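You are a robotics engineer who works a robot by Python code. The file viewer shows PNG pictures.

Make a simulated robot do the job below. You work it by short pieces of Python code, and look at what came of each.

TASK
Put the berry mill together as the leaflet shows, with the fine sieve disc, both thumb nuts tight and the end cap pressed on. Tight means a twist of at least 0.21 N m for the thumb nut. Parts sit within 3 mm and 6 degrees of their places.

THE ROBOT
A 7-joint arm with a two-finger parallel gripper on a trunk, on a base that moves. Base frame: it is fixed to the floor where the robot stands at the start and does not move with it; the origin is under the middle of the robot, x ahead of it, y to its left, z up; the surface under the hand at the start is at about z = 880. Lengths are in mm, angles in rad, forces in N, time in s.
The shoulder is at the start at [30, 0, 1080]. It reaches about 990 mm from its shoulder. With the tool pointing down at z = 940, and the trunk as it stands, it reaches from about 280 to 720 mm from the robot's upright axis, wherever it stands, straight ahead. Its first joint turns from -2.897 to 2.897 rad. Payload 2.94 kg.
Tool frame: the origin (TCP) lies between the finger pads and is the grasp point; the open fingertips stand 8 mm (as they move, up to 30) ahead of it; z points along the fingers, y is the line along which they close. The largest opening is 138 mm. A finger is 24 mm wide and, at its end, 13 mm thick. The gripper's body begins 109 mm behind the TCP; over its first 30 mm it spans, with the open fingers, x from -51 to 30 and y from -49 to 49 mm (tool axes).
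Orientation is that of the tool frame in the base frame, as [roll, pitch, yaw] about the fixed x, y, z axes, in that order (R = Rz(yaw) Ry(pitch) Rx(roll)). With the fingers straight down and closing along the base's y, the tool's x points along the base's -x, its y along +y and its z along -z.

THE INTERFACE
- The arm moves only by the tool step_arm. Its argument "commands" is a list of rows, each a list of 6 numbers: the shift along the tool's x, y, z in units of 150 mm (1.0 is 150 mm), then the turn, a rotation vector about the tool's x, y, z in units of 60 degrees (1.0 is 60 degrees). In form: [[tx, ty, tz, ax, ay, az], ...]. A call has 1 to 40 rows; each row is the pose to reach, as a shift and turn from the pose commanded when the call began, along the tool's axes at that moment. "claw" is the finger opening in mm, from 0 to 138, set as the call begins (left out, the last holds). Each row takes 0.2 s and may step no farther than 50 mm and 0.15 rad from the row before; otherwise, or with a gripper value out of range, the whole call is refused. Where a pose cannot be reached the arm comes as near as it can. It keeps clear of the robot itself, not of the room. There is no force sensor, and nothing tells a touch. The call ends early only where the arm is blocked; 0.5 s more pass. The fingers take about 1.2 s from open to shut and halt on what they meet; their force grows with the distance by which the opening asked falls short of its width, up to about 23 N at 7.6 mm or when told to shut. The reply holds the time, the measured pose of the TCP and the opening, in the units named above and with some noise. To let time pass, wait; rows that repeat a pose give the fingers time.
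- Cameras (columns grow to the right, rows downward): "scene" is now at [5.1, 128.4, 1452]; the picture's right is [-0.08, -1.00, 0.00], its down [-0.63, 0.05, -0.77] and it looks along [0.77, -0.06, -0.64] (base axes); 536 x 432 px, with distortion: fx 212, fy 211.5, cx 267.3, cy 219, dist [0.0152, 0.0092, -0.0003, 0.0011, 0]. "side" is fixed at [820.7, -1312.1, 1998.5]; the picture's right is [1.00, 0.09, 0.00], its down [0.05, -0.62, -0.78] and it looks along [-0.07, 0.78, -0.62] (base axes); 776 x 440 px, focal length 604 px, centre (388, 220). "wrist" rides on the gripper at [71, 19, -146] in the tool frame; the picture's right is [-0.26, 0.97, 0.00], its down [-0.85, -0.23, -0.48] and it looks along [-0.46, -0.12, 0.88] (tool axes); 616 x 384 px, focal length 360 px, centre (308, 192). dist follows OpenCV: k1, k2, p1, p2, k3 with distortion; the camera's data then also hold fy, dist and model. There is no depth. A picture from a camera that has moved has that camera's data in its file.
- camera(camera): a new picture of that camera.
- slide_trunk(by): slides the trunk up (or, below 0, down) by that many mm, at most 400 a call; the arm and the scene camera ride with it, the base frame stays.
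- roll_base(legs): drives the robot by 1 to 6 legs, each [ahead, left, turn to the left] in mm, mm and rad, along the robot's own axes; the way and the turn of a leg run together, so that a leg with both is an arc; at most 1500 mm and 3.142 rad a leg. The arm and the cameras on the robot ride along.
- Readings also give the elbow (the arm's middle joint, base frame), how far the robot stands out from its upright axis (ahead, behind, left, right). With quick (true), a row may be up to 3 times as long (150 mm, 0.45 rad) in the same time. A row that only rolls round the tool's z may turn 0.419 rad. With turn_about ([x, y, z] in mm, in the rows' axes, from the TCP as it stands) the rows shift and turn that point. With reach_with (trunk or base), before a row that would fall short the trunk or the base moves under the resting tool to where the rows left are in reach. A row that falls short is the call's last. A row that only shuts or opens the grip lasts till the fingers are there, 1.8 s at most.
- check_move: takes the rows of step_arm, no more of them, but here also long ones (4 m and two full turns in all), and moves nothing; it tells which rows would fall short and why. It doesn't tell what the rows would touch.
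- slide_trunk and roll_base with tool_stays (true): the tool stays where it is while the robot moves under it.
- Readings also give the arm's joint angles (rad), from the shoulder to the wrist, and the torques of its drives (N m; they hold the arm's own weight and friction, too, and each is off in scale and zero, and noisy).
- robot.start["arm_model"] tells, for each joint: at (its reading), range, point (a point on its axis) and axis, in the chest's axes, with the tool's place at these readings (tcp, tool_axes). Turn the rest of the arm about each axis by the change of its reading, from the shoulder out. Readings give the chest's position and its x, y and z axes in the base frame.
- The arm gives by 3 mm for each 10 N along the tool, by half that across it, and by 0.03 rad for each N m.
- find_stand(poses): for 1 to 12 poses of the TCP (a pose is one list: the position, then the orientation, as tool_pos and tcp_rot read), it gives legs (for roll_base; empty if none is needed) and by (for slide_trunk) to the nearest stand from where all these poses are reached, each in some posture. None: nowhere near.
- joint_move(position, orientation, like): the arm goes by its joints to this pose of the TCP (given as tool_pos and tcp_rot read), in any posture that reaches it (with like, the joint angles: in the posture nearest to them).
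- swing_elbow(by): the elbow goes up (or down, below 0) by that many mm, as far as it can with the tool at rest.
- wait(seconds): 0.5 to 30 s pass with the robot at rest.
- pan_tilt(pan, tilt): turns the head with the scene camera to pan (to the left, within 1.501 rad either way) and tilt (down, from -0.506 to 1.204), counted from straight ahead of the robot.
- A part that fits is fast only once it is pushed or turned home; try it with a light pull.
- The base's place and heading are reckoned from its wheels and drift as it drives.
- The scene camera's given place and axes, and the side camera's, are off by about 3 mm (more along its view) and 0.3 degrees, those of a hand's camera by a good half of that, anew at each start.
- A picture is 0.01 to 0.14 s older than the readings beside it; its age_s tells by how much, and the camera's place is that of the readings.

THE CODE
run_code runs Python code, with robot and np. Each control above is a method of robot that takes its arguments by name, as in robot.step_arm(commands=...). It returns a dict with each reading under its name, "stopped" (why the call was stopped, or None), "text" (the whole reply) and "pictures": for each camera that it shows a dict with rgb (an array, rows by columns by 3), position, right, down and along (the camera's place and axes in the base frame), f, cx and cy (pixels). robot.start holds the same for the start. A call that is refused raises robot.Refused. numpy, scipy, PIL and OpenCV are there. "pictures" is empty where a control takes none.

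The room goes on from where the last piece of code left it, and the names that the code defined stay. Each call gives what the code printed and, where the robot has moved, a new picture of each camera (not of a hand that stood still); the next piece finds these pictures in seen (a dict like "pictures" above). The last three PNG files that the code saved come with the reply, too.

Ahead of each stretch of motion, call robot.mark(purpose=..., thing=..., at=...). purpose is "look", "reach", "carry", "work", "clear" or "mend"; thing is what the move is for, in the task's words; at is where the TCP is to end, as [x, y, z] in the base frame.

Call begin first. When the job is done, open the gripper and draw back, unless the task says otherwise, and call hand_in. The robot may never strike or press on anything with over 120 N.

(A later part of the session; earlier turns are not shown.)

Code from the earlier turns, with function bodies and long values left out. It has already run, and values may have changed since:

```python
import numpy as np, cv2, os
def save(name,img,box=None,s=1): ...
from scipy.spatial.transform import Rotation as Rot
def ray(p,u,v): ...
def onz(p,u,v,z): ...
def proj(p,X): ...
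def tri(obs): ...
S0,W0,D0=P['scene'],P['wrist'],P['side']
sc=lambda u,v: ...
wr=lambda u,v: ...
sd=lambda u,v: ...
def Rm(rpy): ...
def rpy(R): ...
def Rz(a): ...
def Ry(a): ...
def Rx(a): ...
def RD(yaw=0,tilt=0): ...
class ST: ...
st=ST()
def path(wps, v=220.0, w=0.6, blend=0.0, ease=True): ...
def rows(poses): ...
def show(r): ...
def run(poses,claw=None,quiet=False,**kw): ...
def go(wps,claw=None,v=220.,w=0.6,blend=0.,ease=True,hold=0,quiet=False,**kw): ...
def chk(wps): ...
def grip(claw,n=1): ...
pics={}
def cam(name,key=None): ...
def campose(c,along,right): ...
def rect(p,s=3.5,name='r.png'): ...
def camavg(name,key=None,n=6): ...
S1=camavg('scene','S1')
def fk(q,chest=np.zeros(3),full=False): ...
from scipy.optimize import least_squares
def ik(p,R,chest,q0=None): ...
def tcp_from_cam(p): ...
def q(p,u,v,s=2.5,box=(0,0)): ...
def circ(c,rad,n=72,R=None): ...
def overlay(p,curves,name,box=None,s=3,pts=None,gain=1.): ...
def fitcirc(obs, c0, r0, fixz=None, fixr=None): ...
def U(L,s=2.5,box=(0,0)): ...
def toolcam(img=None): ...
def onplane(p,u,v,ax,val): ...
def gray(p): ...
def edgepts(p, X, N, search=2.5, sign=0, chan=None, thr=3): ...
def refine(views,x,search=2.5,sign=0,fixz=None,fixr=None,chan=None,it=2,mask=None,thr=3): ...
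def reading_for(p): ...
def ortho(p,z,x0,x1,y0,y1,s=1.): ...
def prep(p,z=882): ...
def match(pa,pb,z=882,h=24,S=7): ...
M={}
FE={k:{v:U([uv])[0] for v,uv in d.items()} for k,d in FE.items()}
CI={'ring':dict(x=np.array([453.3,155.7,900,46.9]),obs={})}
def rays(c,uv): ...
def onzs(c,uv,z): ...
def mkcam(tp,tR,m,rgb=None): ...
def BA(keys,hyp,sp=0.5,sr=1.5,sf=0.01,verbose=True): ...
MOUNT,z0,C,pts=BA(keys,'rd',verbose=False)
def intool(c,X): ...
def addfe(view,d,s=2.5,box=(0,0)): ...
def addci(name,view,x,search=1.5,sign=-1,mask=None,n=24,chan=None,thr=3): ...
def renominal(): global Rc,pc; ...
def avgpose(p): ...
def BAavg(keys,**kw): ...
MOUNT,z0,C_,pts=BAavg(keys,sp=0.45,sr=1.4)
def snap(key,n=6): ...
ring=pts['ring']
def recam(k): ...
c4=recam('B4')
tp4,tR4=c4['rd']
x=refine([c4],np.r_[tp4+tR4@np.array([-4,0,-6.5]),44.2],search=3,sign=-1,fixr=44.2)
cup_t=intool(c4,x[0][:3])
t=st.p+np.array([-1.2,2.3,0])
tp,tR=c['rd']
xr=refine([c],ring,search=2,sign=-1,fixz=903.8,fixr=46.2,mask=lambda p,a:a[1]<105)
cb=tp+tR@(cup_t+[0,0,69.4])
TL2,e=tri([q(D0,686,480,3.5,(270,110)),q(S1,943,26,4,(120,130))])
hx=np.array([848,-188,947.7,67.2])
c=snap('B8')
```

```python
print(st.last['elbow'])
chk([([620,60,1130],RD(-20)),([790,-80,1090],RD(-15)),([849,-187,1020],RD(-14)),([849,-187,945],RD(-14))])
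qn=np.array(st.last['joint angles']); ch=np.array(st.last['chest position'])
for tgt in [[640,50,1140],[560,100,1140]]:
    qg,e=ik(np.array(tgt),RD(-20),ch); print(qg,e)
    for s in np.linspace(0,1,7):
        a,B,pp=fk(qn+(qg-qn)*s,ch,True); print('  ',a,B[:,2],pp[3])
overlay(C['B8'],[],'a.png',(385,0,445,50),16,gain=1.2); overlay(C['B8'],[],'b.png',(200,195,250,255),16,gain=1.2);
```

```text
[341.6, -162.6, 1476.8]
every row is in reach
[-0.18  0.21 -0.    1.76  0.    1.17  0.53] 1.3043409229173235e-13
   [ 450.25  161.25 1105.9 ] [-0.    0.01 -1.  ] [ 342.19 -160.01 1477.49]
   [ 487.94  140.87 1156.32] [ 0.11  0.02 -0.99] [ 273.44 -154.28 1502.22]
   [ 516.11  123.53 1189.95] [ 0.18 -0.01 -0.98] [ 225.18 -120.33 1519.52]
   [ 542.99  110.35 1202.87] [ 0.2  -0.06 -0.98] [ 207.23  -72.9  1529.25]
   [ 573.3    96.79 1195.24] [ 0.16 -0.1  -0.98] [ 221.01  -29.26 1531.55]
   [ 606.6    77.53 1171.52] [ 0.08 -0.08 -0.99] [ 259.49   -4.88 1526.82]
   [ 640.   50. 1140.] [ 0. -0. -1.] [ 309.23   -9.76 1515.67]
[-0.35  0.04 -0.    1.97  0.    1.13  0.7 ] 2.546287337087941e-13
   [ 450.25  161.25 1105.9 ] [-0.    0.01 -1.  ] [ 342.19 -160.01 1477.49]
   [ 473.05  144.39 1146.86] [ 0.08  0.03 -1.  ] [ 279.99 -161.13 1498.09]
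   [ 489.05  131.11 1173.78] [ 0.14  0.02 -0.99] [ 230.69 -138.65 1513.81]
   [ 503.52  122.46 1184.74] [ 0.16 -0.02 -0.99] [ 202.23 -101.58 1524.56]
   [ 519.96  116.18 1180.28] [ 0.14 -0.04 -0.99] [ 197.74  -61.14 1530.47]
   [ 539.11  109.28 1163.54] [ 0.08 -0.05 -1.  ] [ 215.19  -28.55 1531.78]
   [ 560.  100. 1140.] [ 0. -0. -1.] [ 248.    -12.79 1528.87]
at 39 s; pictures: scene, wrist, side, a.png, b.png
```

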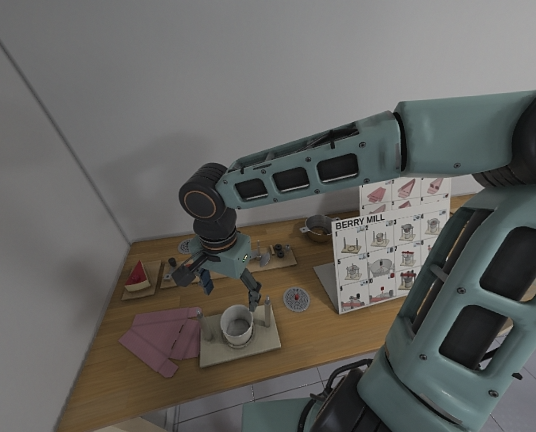

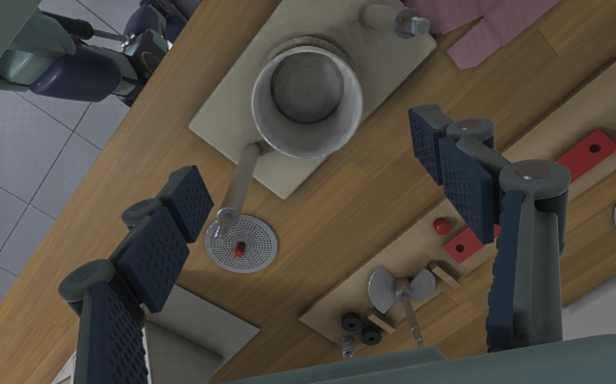

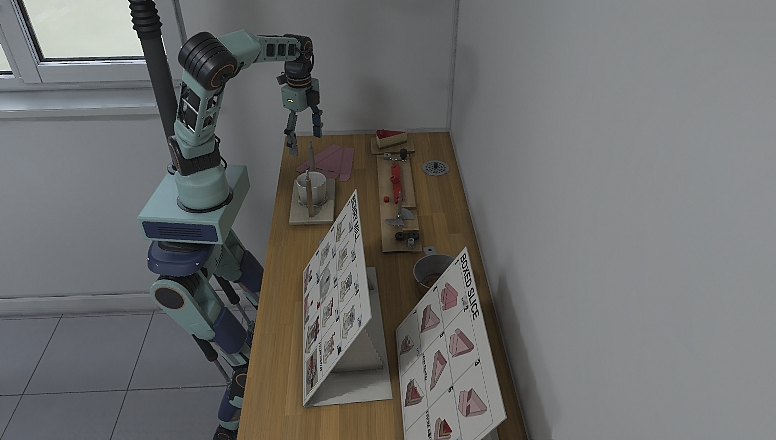

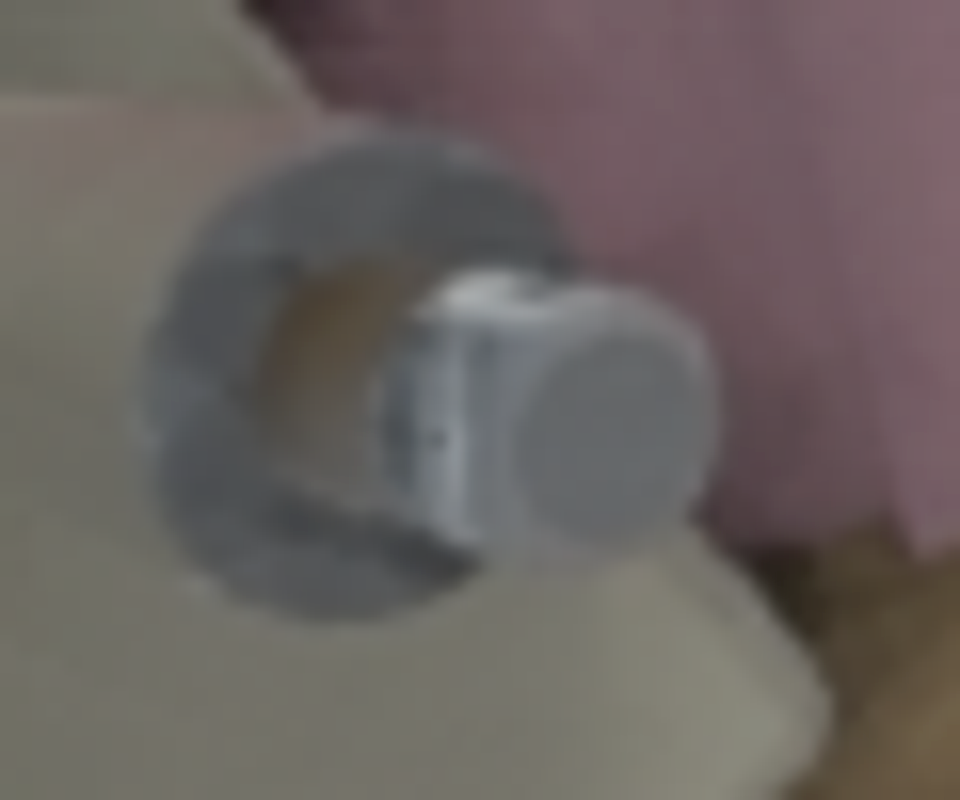

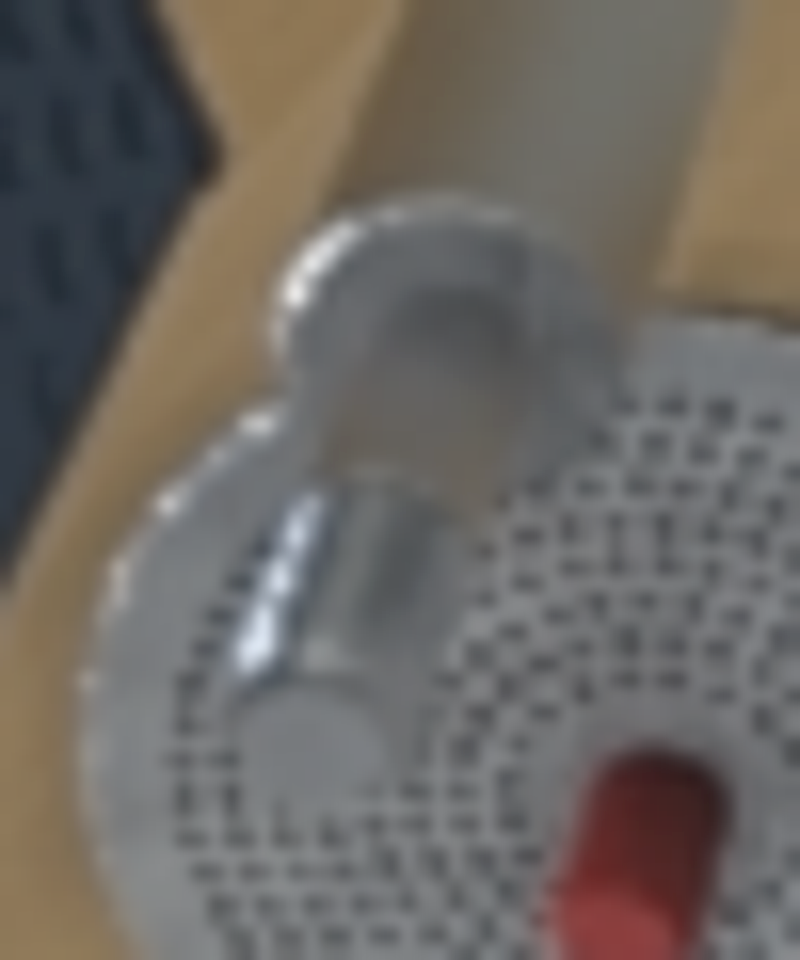

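```python
addfe('B8',{'tipL':(612,438)},16,(385,0)); addfe('B8',{'tipR':(310,745)},16,(200,195))
addfe('A0',{'tipL':(1410,326),'tipR':(122,683)},5.5,(180,0))
addfe('B8',{'nutA':(880,813),'nutB':(928,847),'boardc':(745,796),'holeR':(1150,621),'lb':(651,826),'c1':(711,499),'c2':(471,316),'pin':(596,632),'tab':(1152,175),'tab2':(1117,128),'spring':(872,886),'boss2':(1487,371)}); FE.pop('boss2')
addfe('B6',{'pin':(657,868),'holeR':(1434,742),'tab':(1356,110),'tab2':(1290,49)})
addci('ring','B6',np.array([456.06,156.44,903.8,46.2]),mask=lambda a:a[1]<105)
addci('cup3','B8',np.array([456.8,157.5,967.3,44.2]),2); CI['cup3']['sz']=0.7
for a,b in [('A0','B8'),('A1','B8'),('B0','B8'),('B6','B8'),('B6','A0')]:
    m=match(pics[a],pics[b])
    if m: M[a,b]=m; print(a,b,len(m),np.median([x[3] for x in m],0))
keys=['A0','A1','A2','A3','B0','B1','B2','B5','B6','B8']
MOUNT,z0,C_,pts=BAavg(keys,sp=0.45,sr=1.4); C.update(C_); print(pts)
d=pts['tipL']-pts['tipR']; print(np.linalg.norm(d),np.degrees(np.arctan2(d[1],d[0])),(pts['tipL']+pts['tipR'])/2)
robot.mark(purpose='reach',thing='hopper',at=[849,-187,945])
tgt=np.array([740,-10,1110.]); qg,e=ik(tgt,RD(-14),ch)
for s in np.linspace(0,1,6): print(fk(qn+(qg-qn)*s,ch)[0])
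r=robot.joint_move(position=list(tgt),orientation=list(map(float,rpy(RD(-14)))),like=list(map(float,qg)))
st.p=tgt.copy(); st.R=RD(-14); st.last=r; show(r)
```

```text
A0 B8 43 [0.16 2.4 ]
A1 B8 20 [0.79 2.05]
B0 B8 37 [-0.75 -2.61]
B6 B8 16 [-0.05  0.11]
B6 A0 22 [-0.15 -2.41]
rd cost 147.3 [(2.7, 8), (18.9, 60), (53.5, 136), (185.7, 812), (133.3, 204)]
 mount [-2.86  0.59  0.52 -0.87 -1.14  1.72 -0.  ] +- [0.7  0.6  1.71 1.1  0.93 1.26 0.01] z0 882.12 1.73
   A0 [-0.04  0.12  0.23  0.1   0.28 -0.72]
   A1 [ 0.44  0.21 -0.13 -0.41  0.31 -0.88]
   A2 [ 0.1  -0.52  0.54  0.31 -0.23 -0.61]
   A3 [-0.47  0.25 -0.18 -0.27 -0.05 -0.19]
   B0 [-0.29 -0.33  0.03 -0.42 -0.16  2.15]
   B1 [ 0.06 -0.03  0.09  0.54  0.19 -0.71]
   B2 [-0.08  0.19 -0.16  0.45  0.01  0.29]
   B5 [-0.01 -0.33 -0.11 -1.3   1.27  0.9 ]
   B6 [ 0.49  0.66 -0.25  0.13 -0.38  0.22]
   B8 [-0.15 -0.19  0.01  0.63 -0.85 -0.15]
{'nutA': array([735.71,   0.19, 904.53]), 'nutB': array([775.43,   4.72, 904.21]), 'boss': array([694.37, 259.36, 921.03]), 'boardc': array([692.33, -59.01, 887.65]), 'holeL': array([695.24, 345.51, 902.2 ]), 'holeR': array([716.65, 176.37, 904.64]), 'tipR': array([ 467.22,   74.47, 1061.77]), 'pin': array([551.92, -31.49, 901.43]), 'c1': array([534.79,  58.16, 895.74]), 'c2': array([408.43,  42.23, 899.38]), 'shaft': array([729.32,  86.88, 990.94]), 'ear': array([ 821.82, -106.21,  947.56]), 'lb': array([ 676.59, -117.34,  884.68]), 'tab': array([543.55, 282.25, 883.03]), 'tab2': array([520.43, 281.28, 880.99]), 'spring': array([768.26, -31.9 , 914.43]), 'tipL': array([ 444.65,  241.29, 1059.97]), 'ring': array([456.28, 157.44, 904.8 ,  46.08]), 'cup': array([870.96,   8.34, 951.97,  44.13]), 'cup2': array([849.33,   5.09, 953.33,  43.88]), 'cup3': array([456.63, 157.48, 967.3 ,  44.27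])}
168.34771844379318 97.7051489623074 [ 455.94  157.88 1060.87]
[ 450.25  161.25 1105.9 ]
[ 516.22  136.99 1181.1 ]
[ 567.69  117.85 1221.37]
[ 624.51   97.38 1216.11]
[ 686.36   57.33 1171.82]
[ 740.  -10. 1110.]
t 43.9 pos [ 739.5   -9.1 1110.8] err [-0.5  0.9  0.8] rerr(deg) [-0.16 -0.02  0.04] w 104.2 stopped None
   q [-0.054, 0.48, -0.021, 1.45, 0.009, 1.213, 0.276] tq [-0.89, -17.6, -1.44, -5.91, 0.14, -0.11, 0.3] chest [173.3, -29.2, 1170.2]
at 44 s; pictures: scene, wrist, side
```

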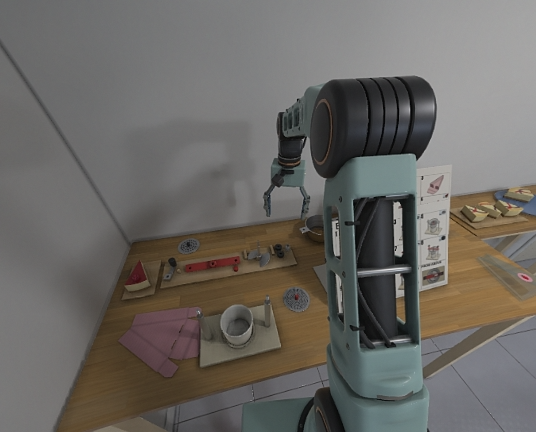

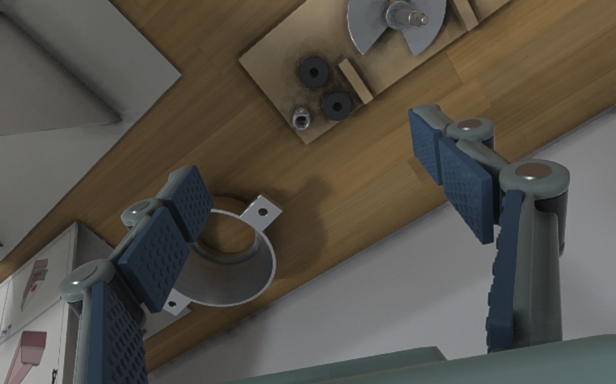

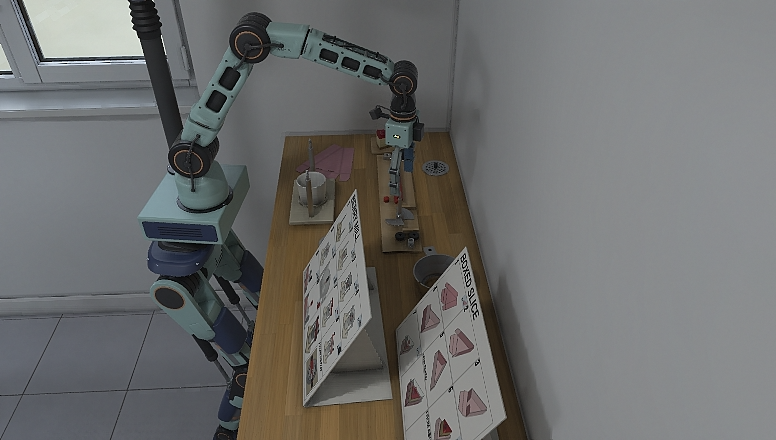

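```python
c=snap('C0')
r=go([([835,-160,1030],RD(-14)),([849,-187,1000],RD(-14)),([849,-187,968],RD(-14))],claw=138,v=[200,150,100],blend=0.2)
c=snap('C1')
x=refine([c],hx+[1,1,0,0],search=3,sign=-1,fixz=947.6); print(x,intool(c,x[0][:3]))
x2=refine([c],x[0],search=2,sign=-1); print(x2)
overlay(c,[circ(x[0][:3],x[0][3],120)],'a.png',None,2.5,gain=1.2);
```

```text
C0 avg [ 738.48   -9.02 1110.81] avg-cmd [-1.52  0.98  0.81] [-0.09 -0.01  0.03]
t 46.3 pos [ 848.2 -186.4  966.8] err [-0.8  0.6 -1.2] rerr(deg) [-0.16 -0.02  0.04] w 137.7 stopped None
   q [0.216, 1.018, -0.044, 0.915, 0.038, 1.213, -0.01] tq [-0.96, -23.68, -1.55, -5.82, 0.05, -0.09, 0.31] chest [173.4, -29.0, 1170.2]
C1 avg [ 847.97 -186.17  967.15] avg-cmd [-1.03  0.83 -0.85] [-0.12  0.01 -0.  ]
(array([ 848.87, -186.71,  947.6 ,   67.02]), np.float64(0.29), [78]) [-1.   -0.27 19.55]
(array([ 788.05, -149.81, 1112.07,    0.  ]), np.float64(0.0), [41])
at 46 s; pictures: scene, wrist, side, a.png
```

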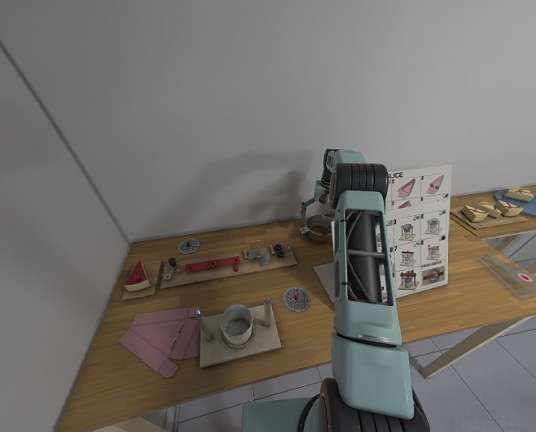

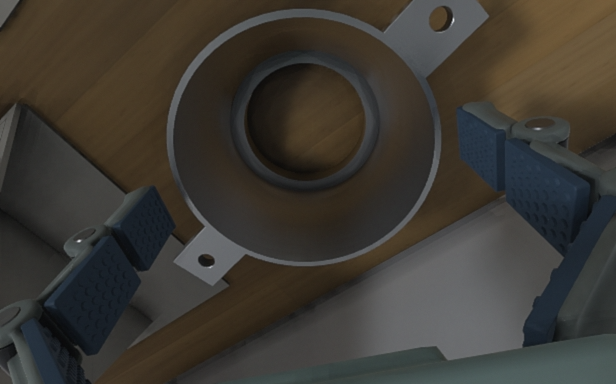

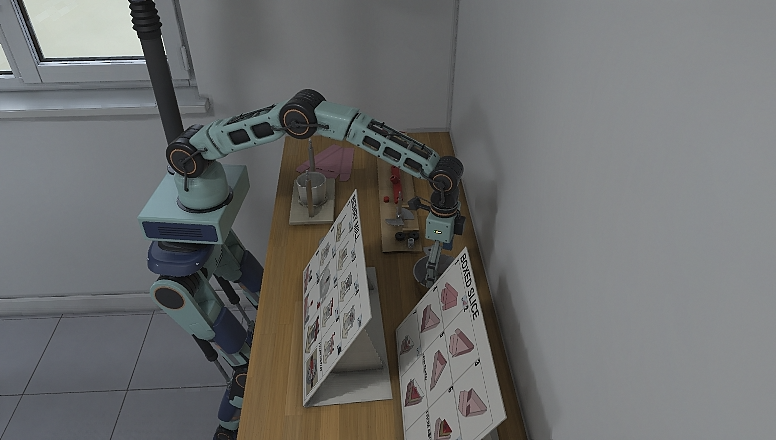

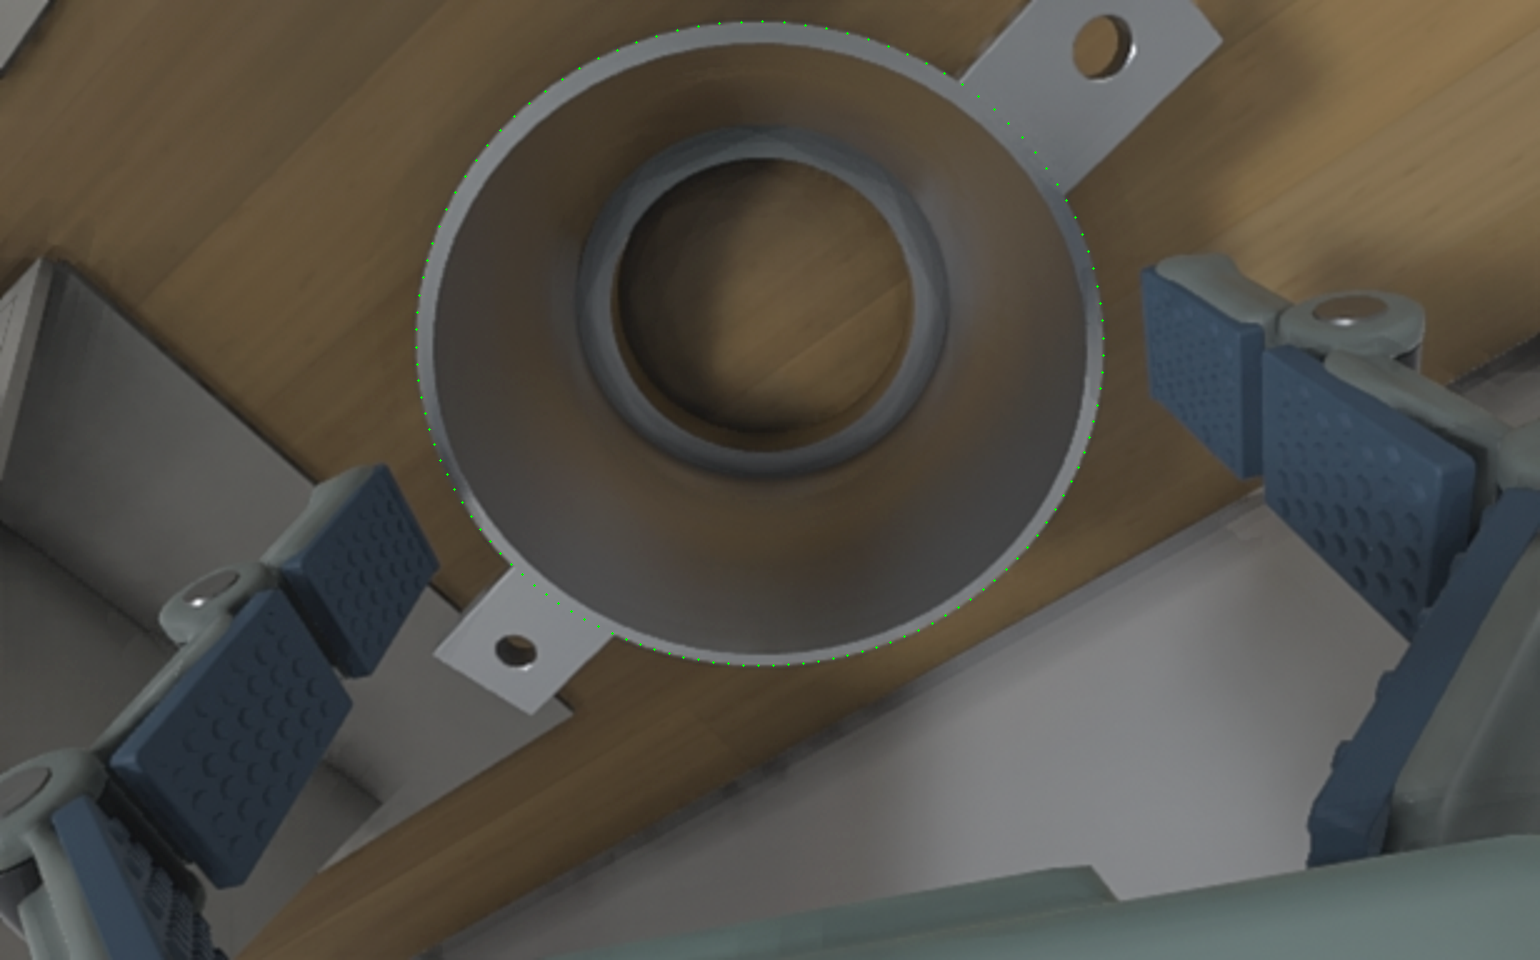

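```python
t=st.p+np.array([0.6,-0.4,0])
r=go([([t[0],t[1],934],None)],v=40)
c=snap('C2')
x=refine([c],x[0],search=3,sign=-1,fixr=67.02); print(x,intool(c,x[0][:3]))
overlay(c,[circ(x[0][:3],x[0][3],120)],'a.png',None,2.5,gain=1.2);
```

```text
t 47.7 pos [ 849.3 -188.4  933.6] err [-0.3 -1.  -0.4] rerr(deg) [-0.16 -0.02  0.04] w 137.7 stopped None
   q [0.218, 1.061, -0.042, 0.925, 0.038, 1.157, -0.012] tq [-0.19, -23.8, -1.46, -5.69, 0.11, -0.08, 0.26] chest [173.4, -29.0, 1170.2]
C2 avg [ 848.99 -188.09  933.75] avg-cmd [-0.61 -0.69 -0.25] [-0.09 -0.01  0.04]
(array([ 848.99, -187.32,  947.48,   67.02]), np.float64(0.05), [78]) [  0.18   0.73 -13.72]
at 48 s; pictures: scene, wrist, side, a.png
```

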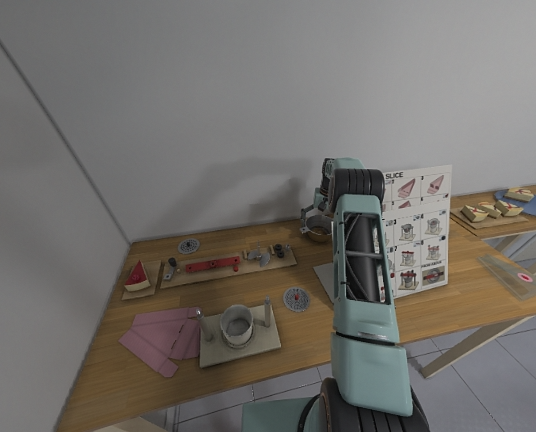

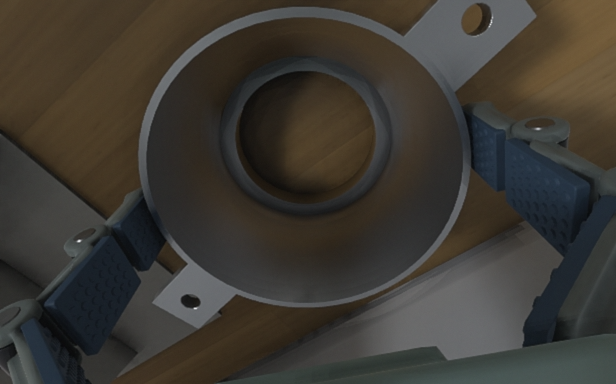

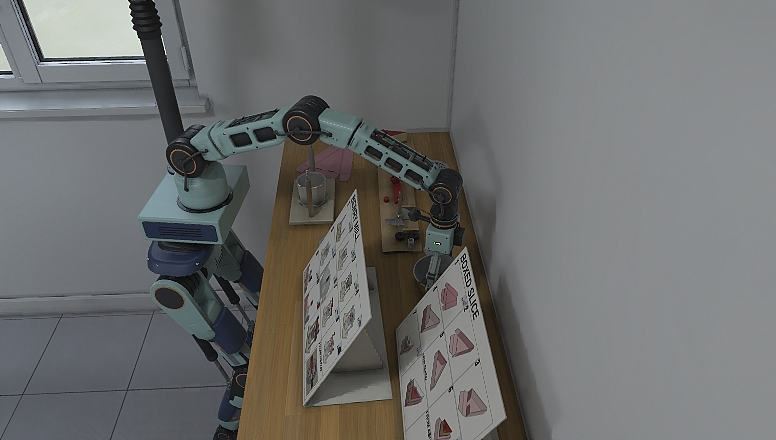

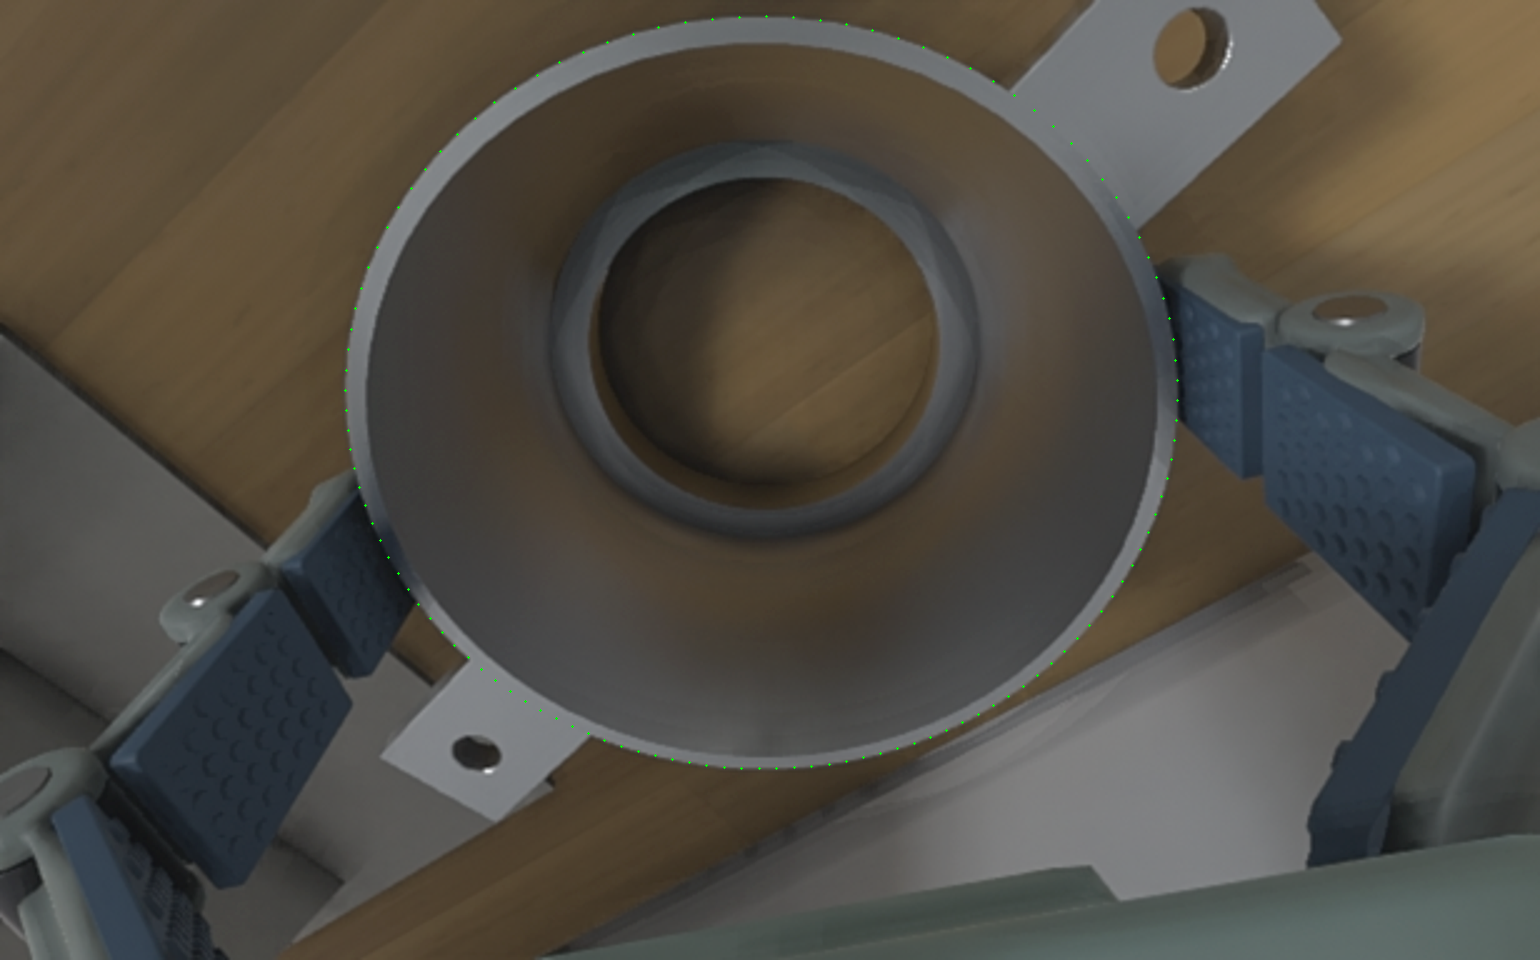

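```python
def tcam(c): # the same picture in the tool's frame
    return mkcam(np.zeros(3),np.eye(3),MOUNT,c['rgb'])
def fit_hopper(T,x0,search=3):
    # x: centre(3), rotvec(3, rad) in the camera's frame T; rim radius 67.02, holes at +-a, hole radius rh
    x=np.array(x0,float)
    for it in range(3):
        R=Rot.from_rotvec(x[3:6]).as_matrix(); a,rh=x[6:8]
        X=circ(x[:3],67.02,120,R); e0=np.array(edgepts(T,X,(X-x[:3])/67,search if it==0 else 1.5,-1)); es=[]
        for sg in (1,-1):
            cc=x[:3]+R@[sg*a,0,0]; X=circ(cc,rh,30,R); es.append(np.array(edgepts(T,X,(X-cc)/rh,search if it==0 else 1.5,1)).reshape(-1,2))
        def f(x):
            R=Rot.from_rotvec(x[3:6]).as_matrix()
            def loc(uv):
                d=rays(T,uv)@R; o=(T['position']-x[:3])@R; return (o+d*(-o[2]/d[:,2])[:,None])[:,:2]
            return np.r_[np.linalg.norm(loc(e0),axis=1)-67.02,np.linalg.norm(loc(es[0])-[x[6],0],axis=1)-x[7],np.linalg.norm(loc(es[1])+[x[6],0],axis=1)-x[7]]
        s=least_squares(f,x,loss='cauchy',f_scale=0.15); x=s.x
    R=Rot.from_rotvec(x[3:6]).as_matrix()
    print('hopper c',x[:3],'euler',np.degrees(rpy(R)),'a,rh',x[6:],'mad',np.median(abs(s.fun)).round(3),len(e0),[len(e) for e in es])
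    return x
def hopcurves(x):
    R=Rot.from_rotvec(x[3:6]).as_matrix(); return [circ(x[:3],67.02,120,R),circ(x[:3]+R@[x[6],0,0],x[7],20,R),circ(x[:3]-R@[x[6],0,0],x[7],20,R)]
T=tcam(c); h1=onplane(T,*U([(1192,48)])[0],2,-13.7); h2=onplane(T,*U([(477,753)])[0],2,-13.7); print(h1,h2,np.linalg.norm(h1-h2))
xh=fit_hopper(T,[0.18,0.73,-13.72,0,0,np.arctan2(*(h1-h2)[1::-1]),84.5,5])
r=grip(0)
robot.mark(purpose='carry',thing='hopper',at=[456,158,1030])
r=go([([t[0],t[1],955],None)],v=60)
c=snap('C3'); T=tcam(c); xh=fit_hopper(T,xh,5)
overlay(T,hopcurves(xh),'a.png',None,2.5,gain=1.2);
```

```text
[ 46.19  72.38 -13.7 ] [-45.38 -70.5  -13.7 ] 169.71057443943047
hopper c [  0.24   0.58 -13.66] euler [-0.24  0.21 57.28] a,rh [84.96  4.8 ] mad 0.058 106 [28, 30]
t 48.7 pos [ 850.4 -186.6  933.8] err [ 0.8  0.8 -0.2] rerr(deg) [-0.05 -0.05  0.04] w 133.0 stopped None
   q [0.218, 1.059, -0.042, 0.927, 0.04, 1.157, -0.012] tq [-1.19, -23.04, -1.85, -5.92, -0.09, 0.01, 0.34] chest [173.4, -29.0, 1170.2]
t 49.9 pos [ 849.6 -186.8  954.6] err [ 0.   0.6 -0.4] rerr(deg) [-0.16 -0.02 -0.07] w 133.0 stopped None
   q [0.218, 1.035, -0.044, 0.915, 0.038, 1.194, -0.012] tq [-0.6, -24.18, -1.45, -6.71, 0.08, -0.04, 0.29] chest [173.7, -29.1, 1170.2]
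C3 avg [ 848.85 -187.41  954.64] avg-cmd [-0.75 -0.01 -0.36] [-0.09  0.   -0.03]
hopper c [  0.05   0.11 -13.09] euler [-0.24  0.14 57.26] a,rh [85.01  4.82] mad 0.06 85 [30, 30]
at 50 s; pictures: scene, wrist, side, a.png
```

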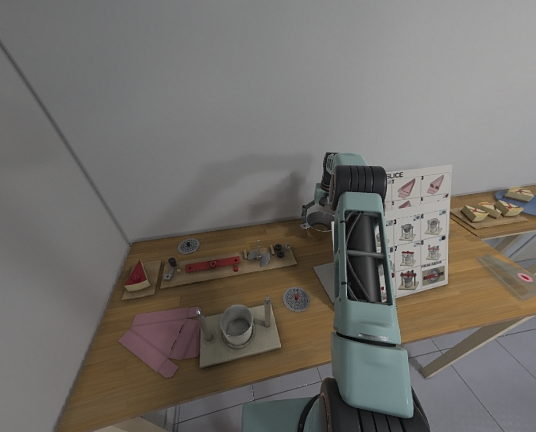

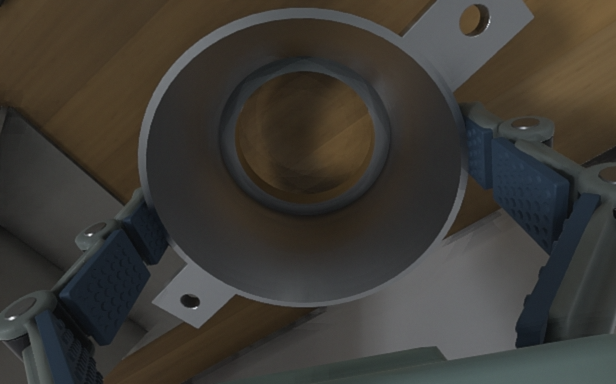

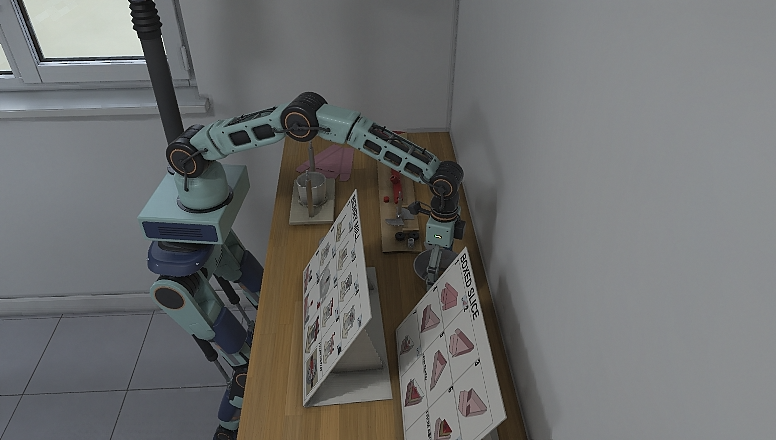

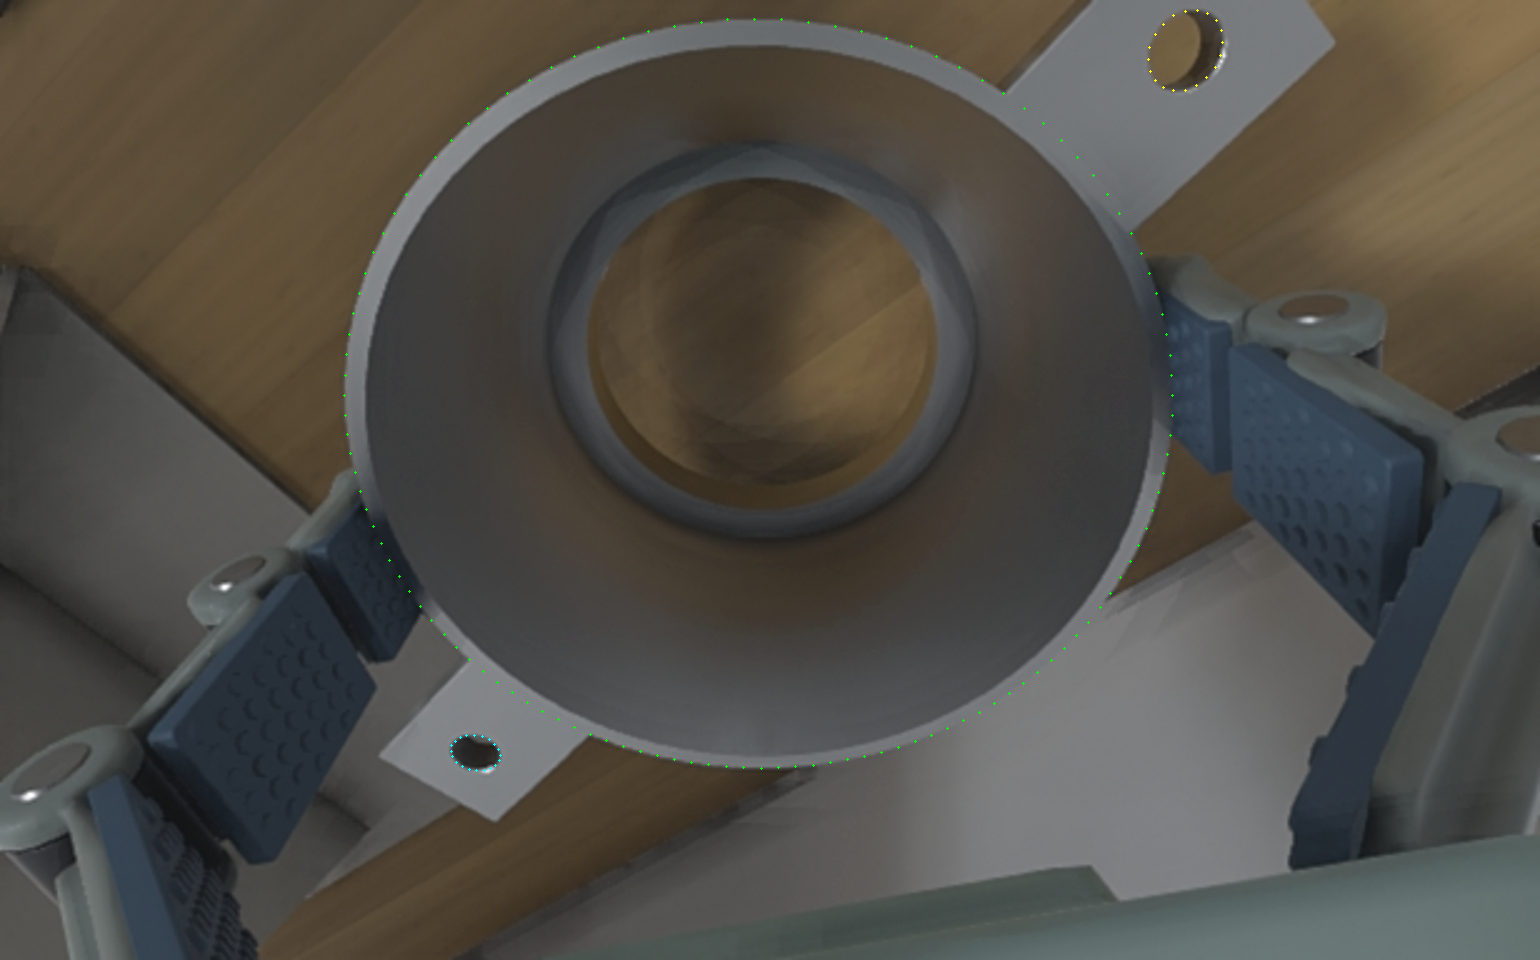

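```python
for k in ['A0','B8']:
    for z in [1057,1059,1061]:
        a,b=onz(C[k],*FE['tipR'][k],z),onz(C[k],*FE['tipL'][k],z); d=b-a; print(k,z,a,b,np.linalg.norm(d).round(2),np.degrees(np.arctan2(d[1],d[0])).round(2),(a+b)/2)
r=go([([845,-175,1010],RD(-14)),([815,-100,1080],RD(-16)),([740,10,1130],RD(-19)),([600,110,1140],RD(-22)),([456.3,157.6,1135],RD(-25.04))],v=[130,170,190,190,170],blend=0.3)
c=snap('C4'); T=tcam(c); xh=fit_hopper(T,xh,3)
overlay(c,[circ(pts['tipL'],3,16),circ(pts['tipR'],3,16),circ(pts['cup3'][:3],44.27),circ(pts['cup3'][:3],42)],'a.png',None,2.5,gain=1.2);
```

```text
A0 1057 [ 468.44   72.86 1057.  ] [ 444.91  242.09 1057.  ] 170.86 97.92 [ 456.68  157.48 1057.  ]
A0 1059 [ 467.89   73.54 1059.  ] [ 444.54  241.45 1059.  ] 169.53 97.92 [ 456.21  157.49 1059.  ]
A0 1061 [ 467.34   74.22 1061.  ] [ 444.17  240.81 1061.  ] 168.2 97.92 [ 455.75  157.51 1061.  ]
B8 1057 [ 468.95   71.13 1057.  ] [ 445.51  241.9  1057.  ] 172.37 97.81 [ 457.23  156.52 1057.  ]
B8 1059 [ 468.23   72.52 1059.  ] [ 445.03  241.53 1059.  ] 170.6 97.81 [ 456.63  157.02 1059.  ]
B8 1061 [ 467.51   73.9  1061.  ] [ 444.56  241.15 1061.  ] 168.82 97.81 [ 456.04  157.53 1061.  ]
t 55.1 pos [ 456.8  158.2 1136.2] err [0.5 0.6 1.2] rerr(deg) [-0.26  0.06  0.37] w 133.0 stopped None
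   q [-1.07, -0.143, -0.387, 2.162, -0.065, 1.117, 1.143] tq [-0.15, -6.3, -0.97, -6.59, 0.17, 0.01, 0.27] chest [173.4, -29.0, 1170.0]
C4 avg [ 456.53  158.39 1135.62] avg-cmd [0.23 0.79 0.62] [-0.24 -0.    0.39]
hopper c [  0.1    0.06 -13.03] euler [-0.3   0.14 57.32] a,rh [85.03  4.8 ] mad 0.068 73 [25, 26]
at 55 s; pictures: scene, wrist, side, a.png
```

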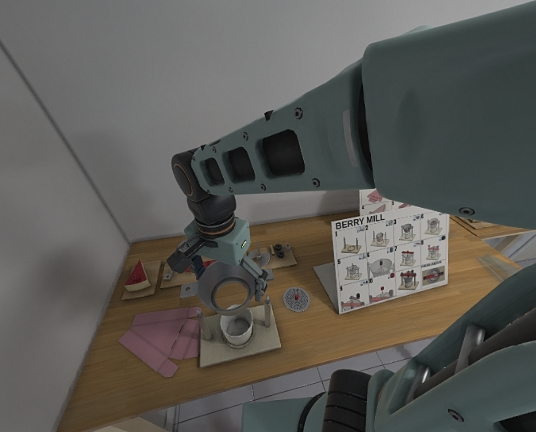

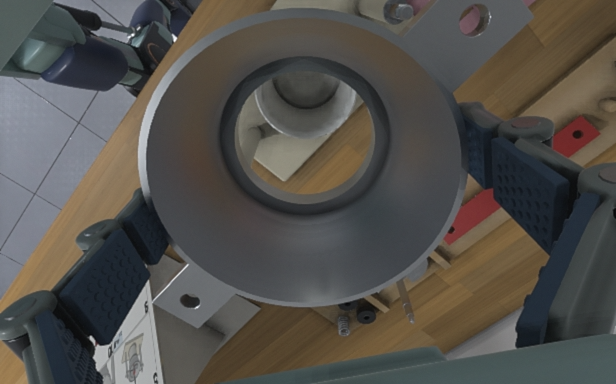

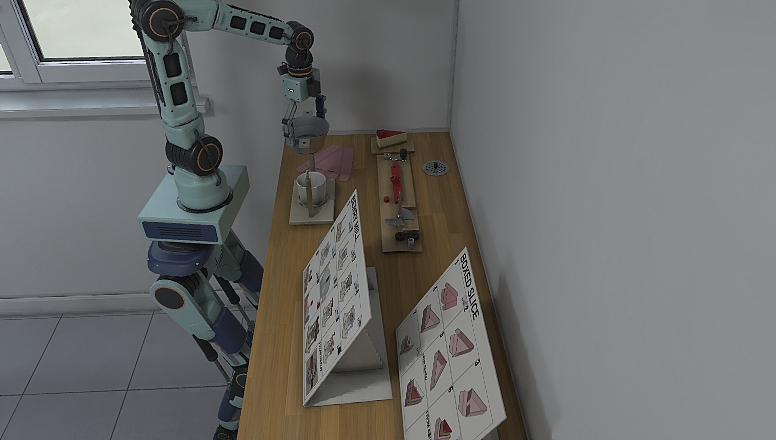

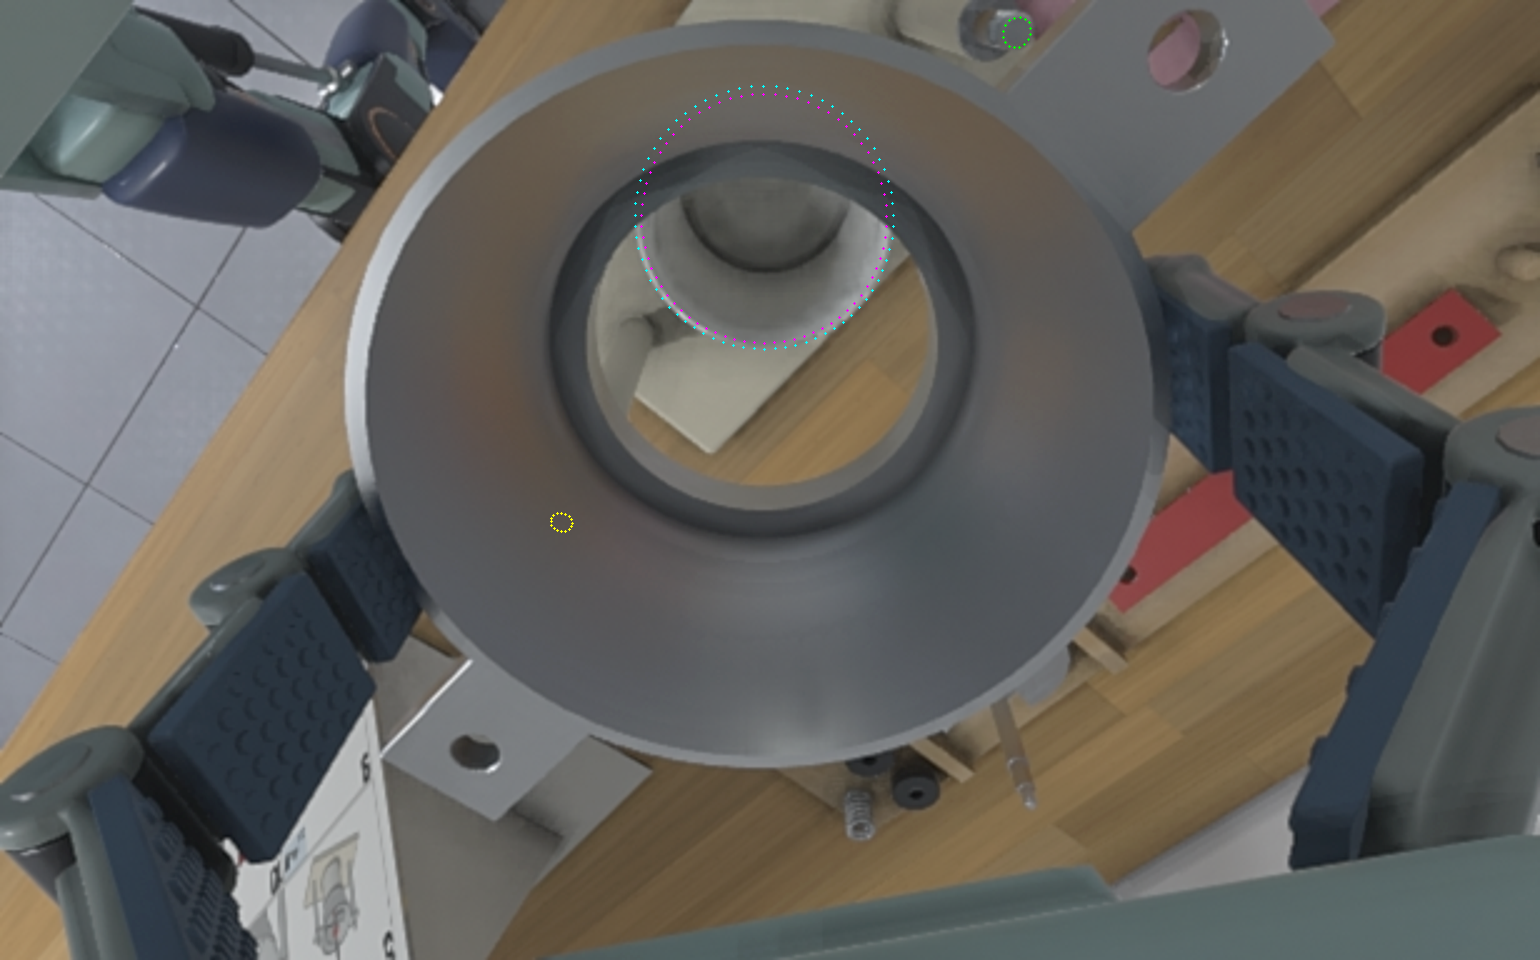

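```python
PC=np.array([456.4,157.3]); PA=97.85; ax=np.array([np.cos(np.radians(PA)),np.sin(np.radians(PA))])
tipL=np.r_[PC+85*ax,1059.2]; tipR=np.r_[PC-85*ax,1059.2]
def zonaxis(c,uv,xy):
    o,d=ray(c,*uv); t=((xy-o[:2])@d[:2])/(d[:2]@d[:2]); X=o+t*d; return X
print('shoulder',zonaxis(C['B8'],U([(365,378)],16,(385,0))[0],tipL[:2]),zonaxis(C['B8'],U([(447,345)],16,(200,195))[0],tipR[:2]))
r=go([([456.4,157.0,1058],RD(-25.04))],v=90)
c=snap('C5'); T=tcam(c); xh=fit_hopper(T,xh,2); tp,tR=c['rd']
Rh=Rot.from_rotvec(xh[3:6]).as_matrix()
hL=tp+tR@(xh[:3]+Rh@[85,0,0]); hR=tp+tR@(xh[:3]-Rh@[85,0,0]); print(hL-tipL,hR-tipR)
cv=[circ(tipL,2.8,16),circ(tipR,2.8,16),circ(hL,4.8,16),circ(hR,4.8,16)]
save('a.png',np.hstack([overlay(c,cv,None,(445,0,505,50),12,gain=1.2),overlay(c,cv,None,(160,275,220,325),12,gain=1.2)]))
```

```text
shoulder [ 444.81  241.48 1029.48] [ 467.69   72.93 1029.35]
t 57.2 pos [ 457.5  156.6 1058.1] err [ 1.1 -0.4  0.1] rerr(deg) [-0.13  0.06 -0.03] w 133.0 stopped None
   q [-1.216, -0.028, -0.569, 2.297, -0.021, 0.871, 1.098] tq [-0.67, -7.02, -0.99, -5.76, 0.13, 0.02, 0.3] chest [173.5, -29.0, 1169.6]
C5 avg [ 456.73  157.22 1058.31] avg-cmd [0.33 0.22 0.31] [-0.16  0.05 -0.08]
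hopper c [  0.07   0.07 -13.06] euler [-0.2   0.16 57.32] a,rh [85.06  4.79] mad 0.059 63 [28, 27]
[ 0.74  0.11 12.18] [-0.11 -0.   12.16]
at 57 s; pictures: scene, wrist, side, a.png
```

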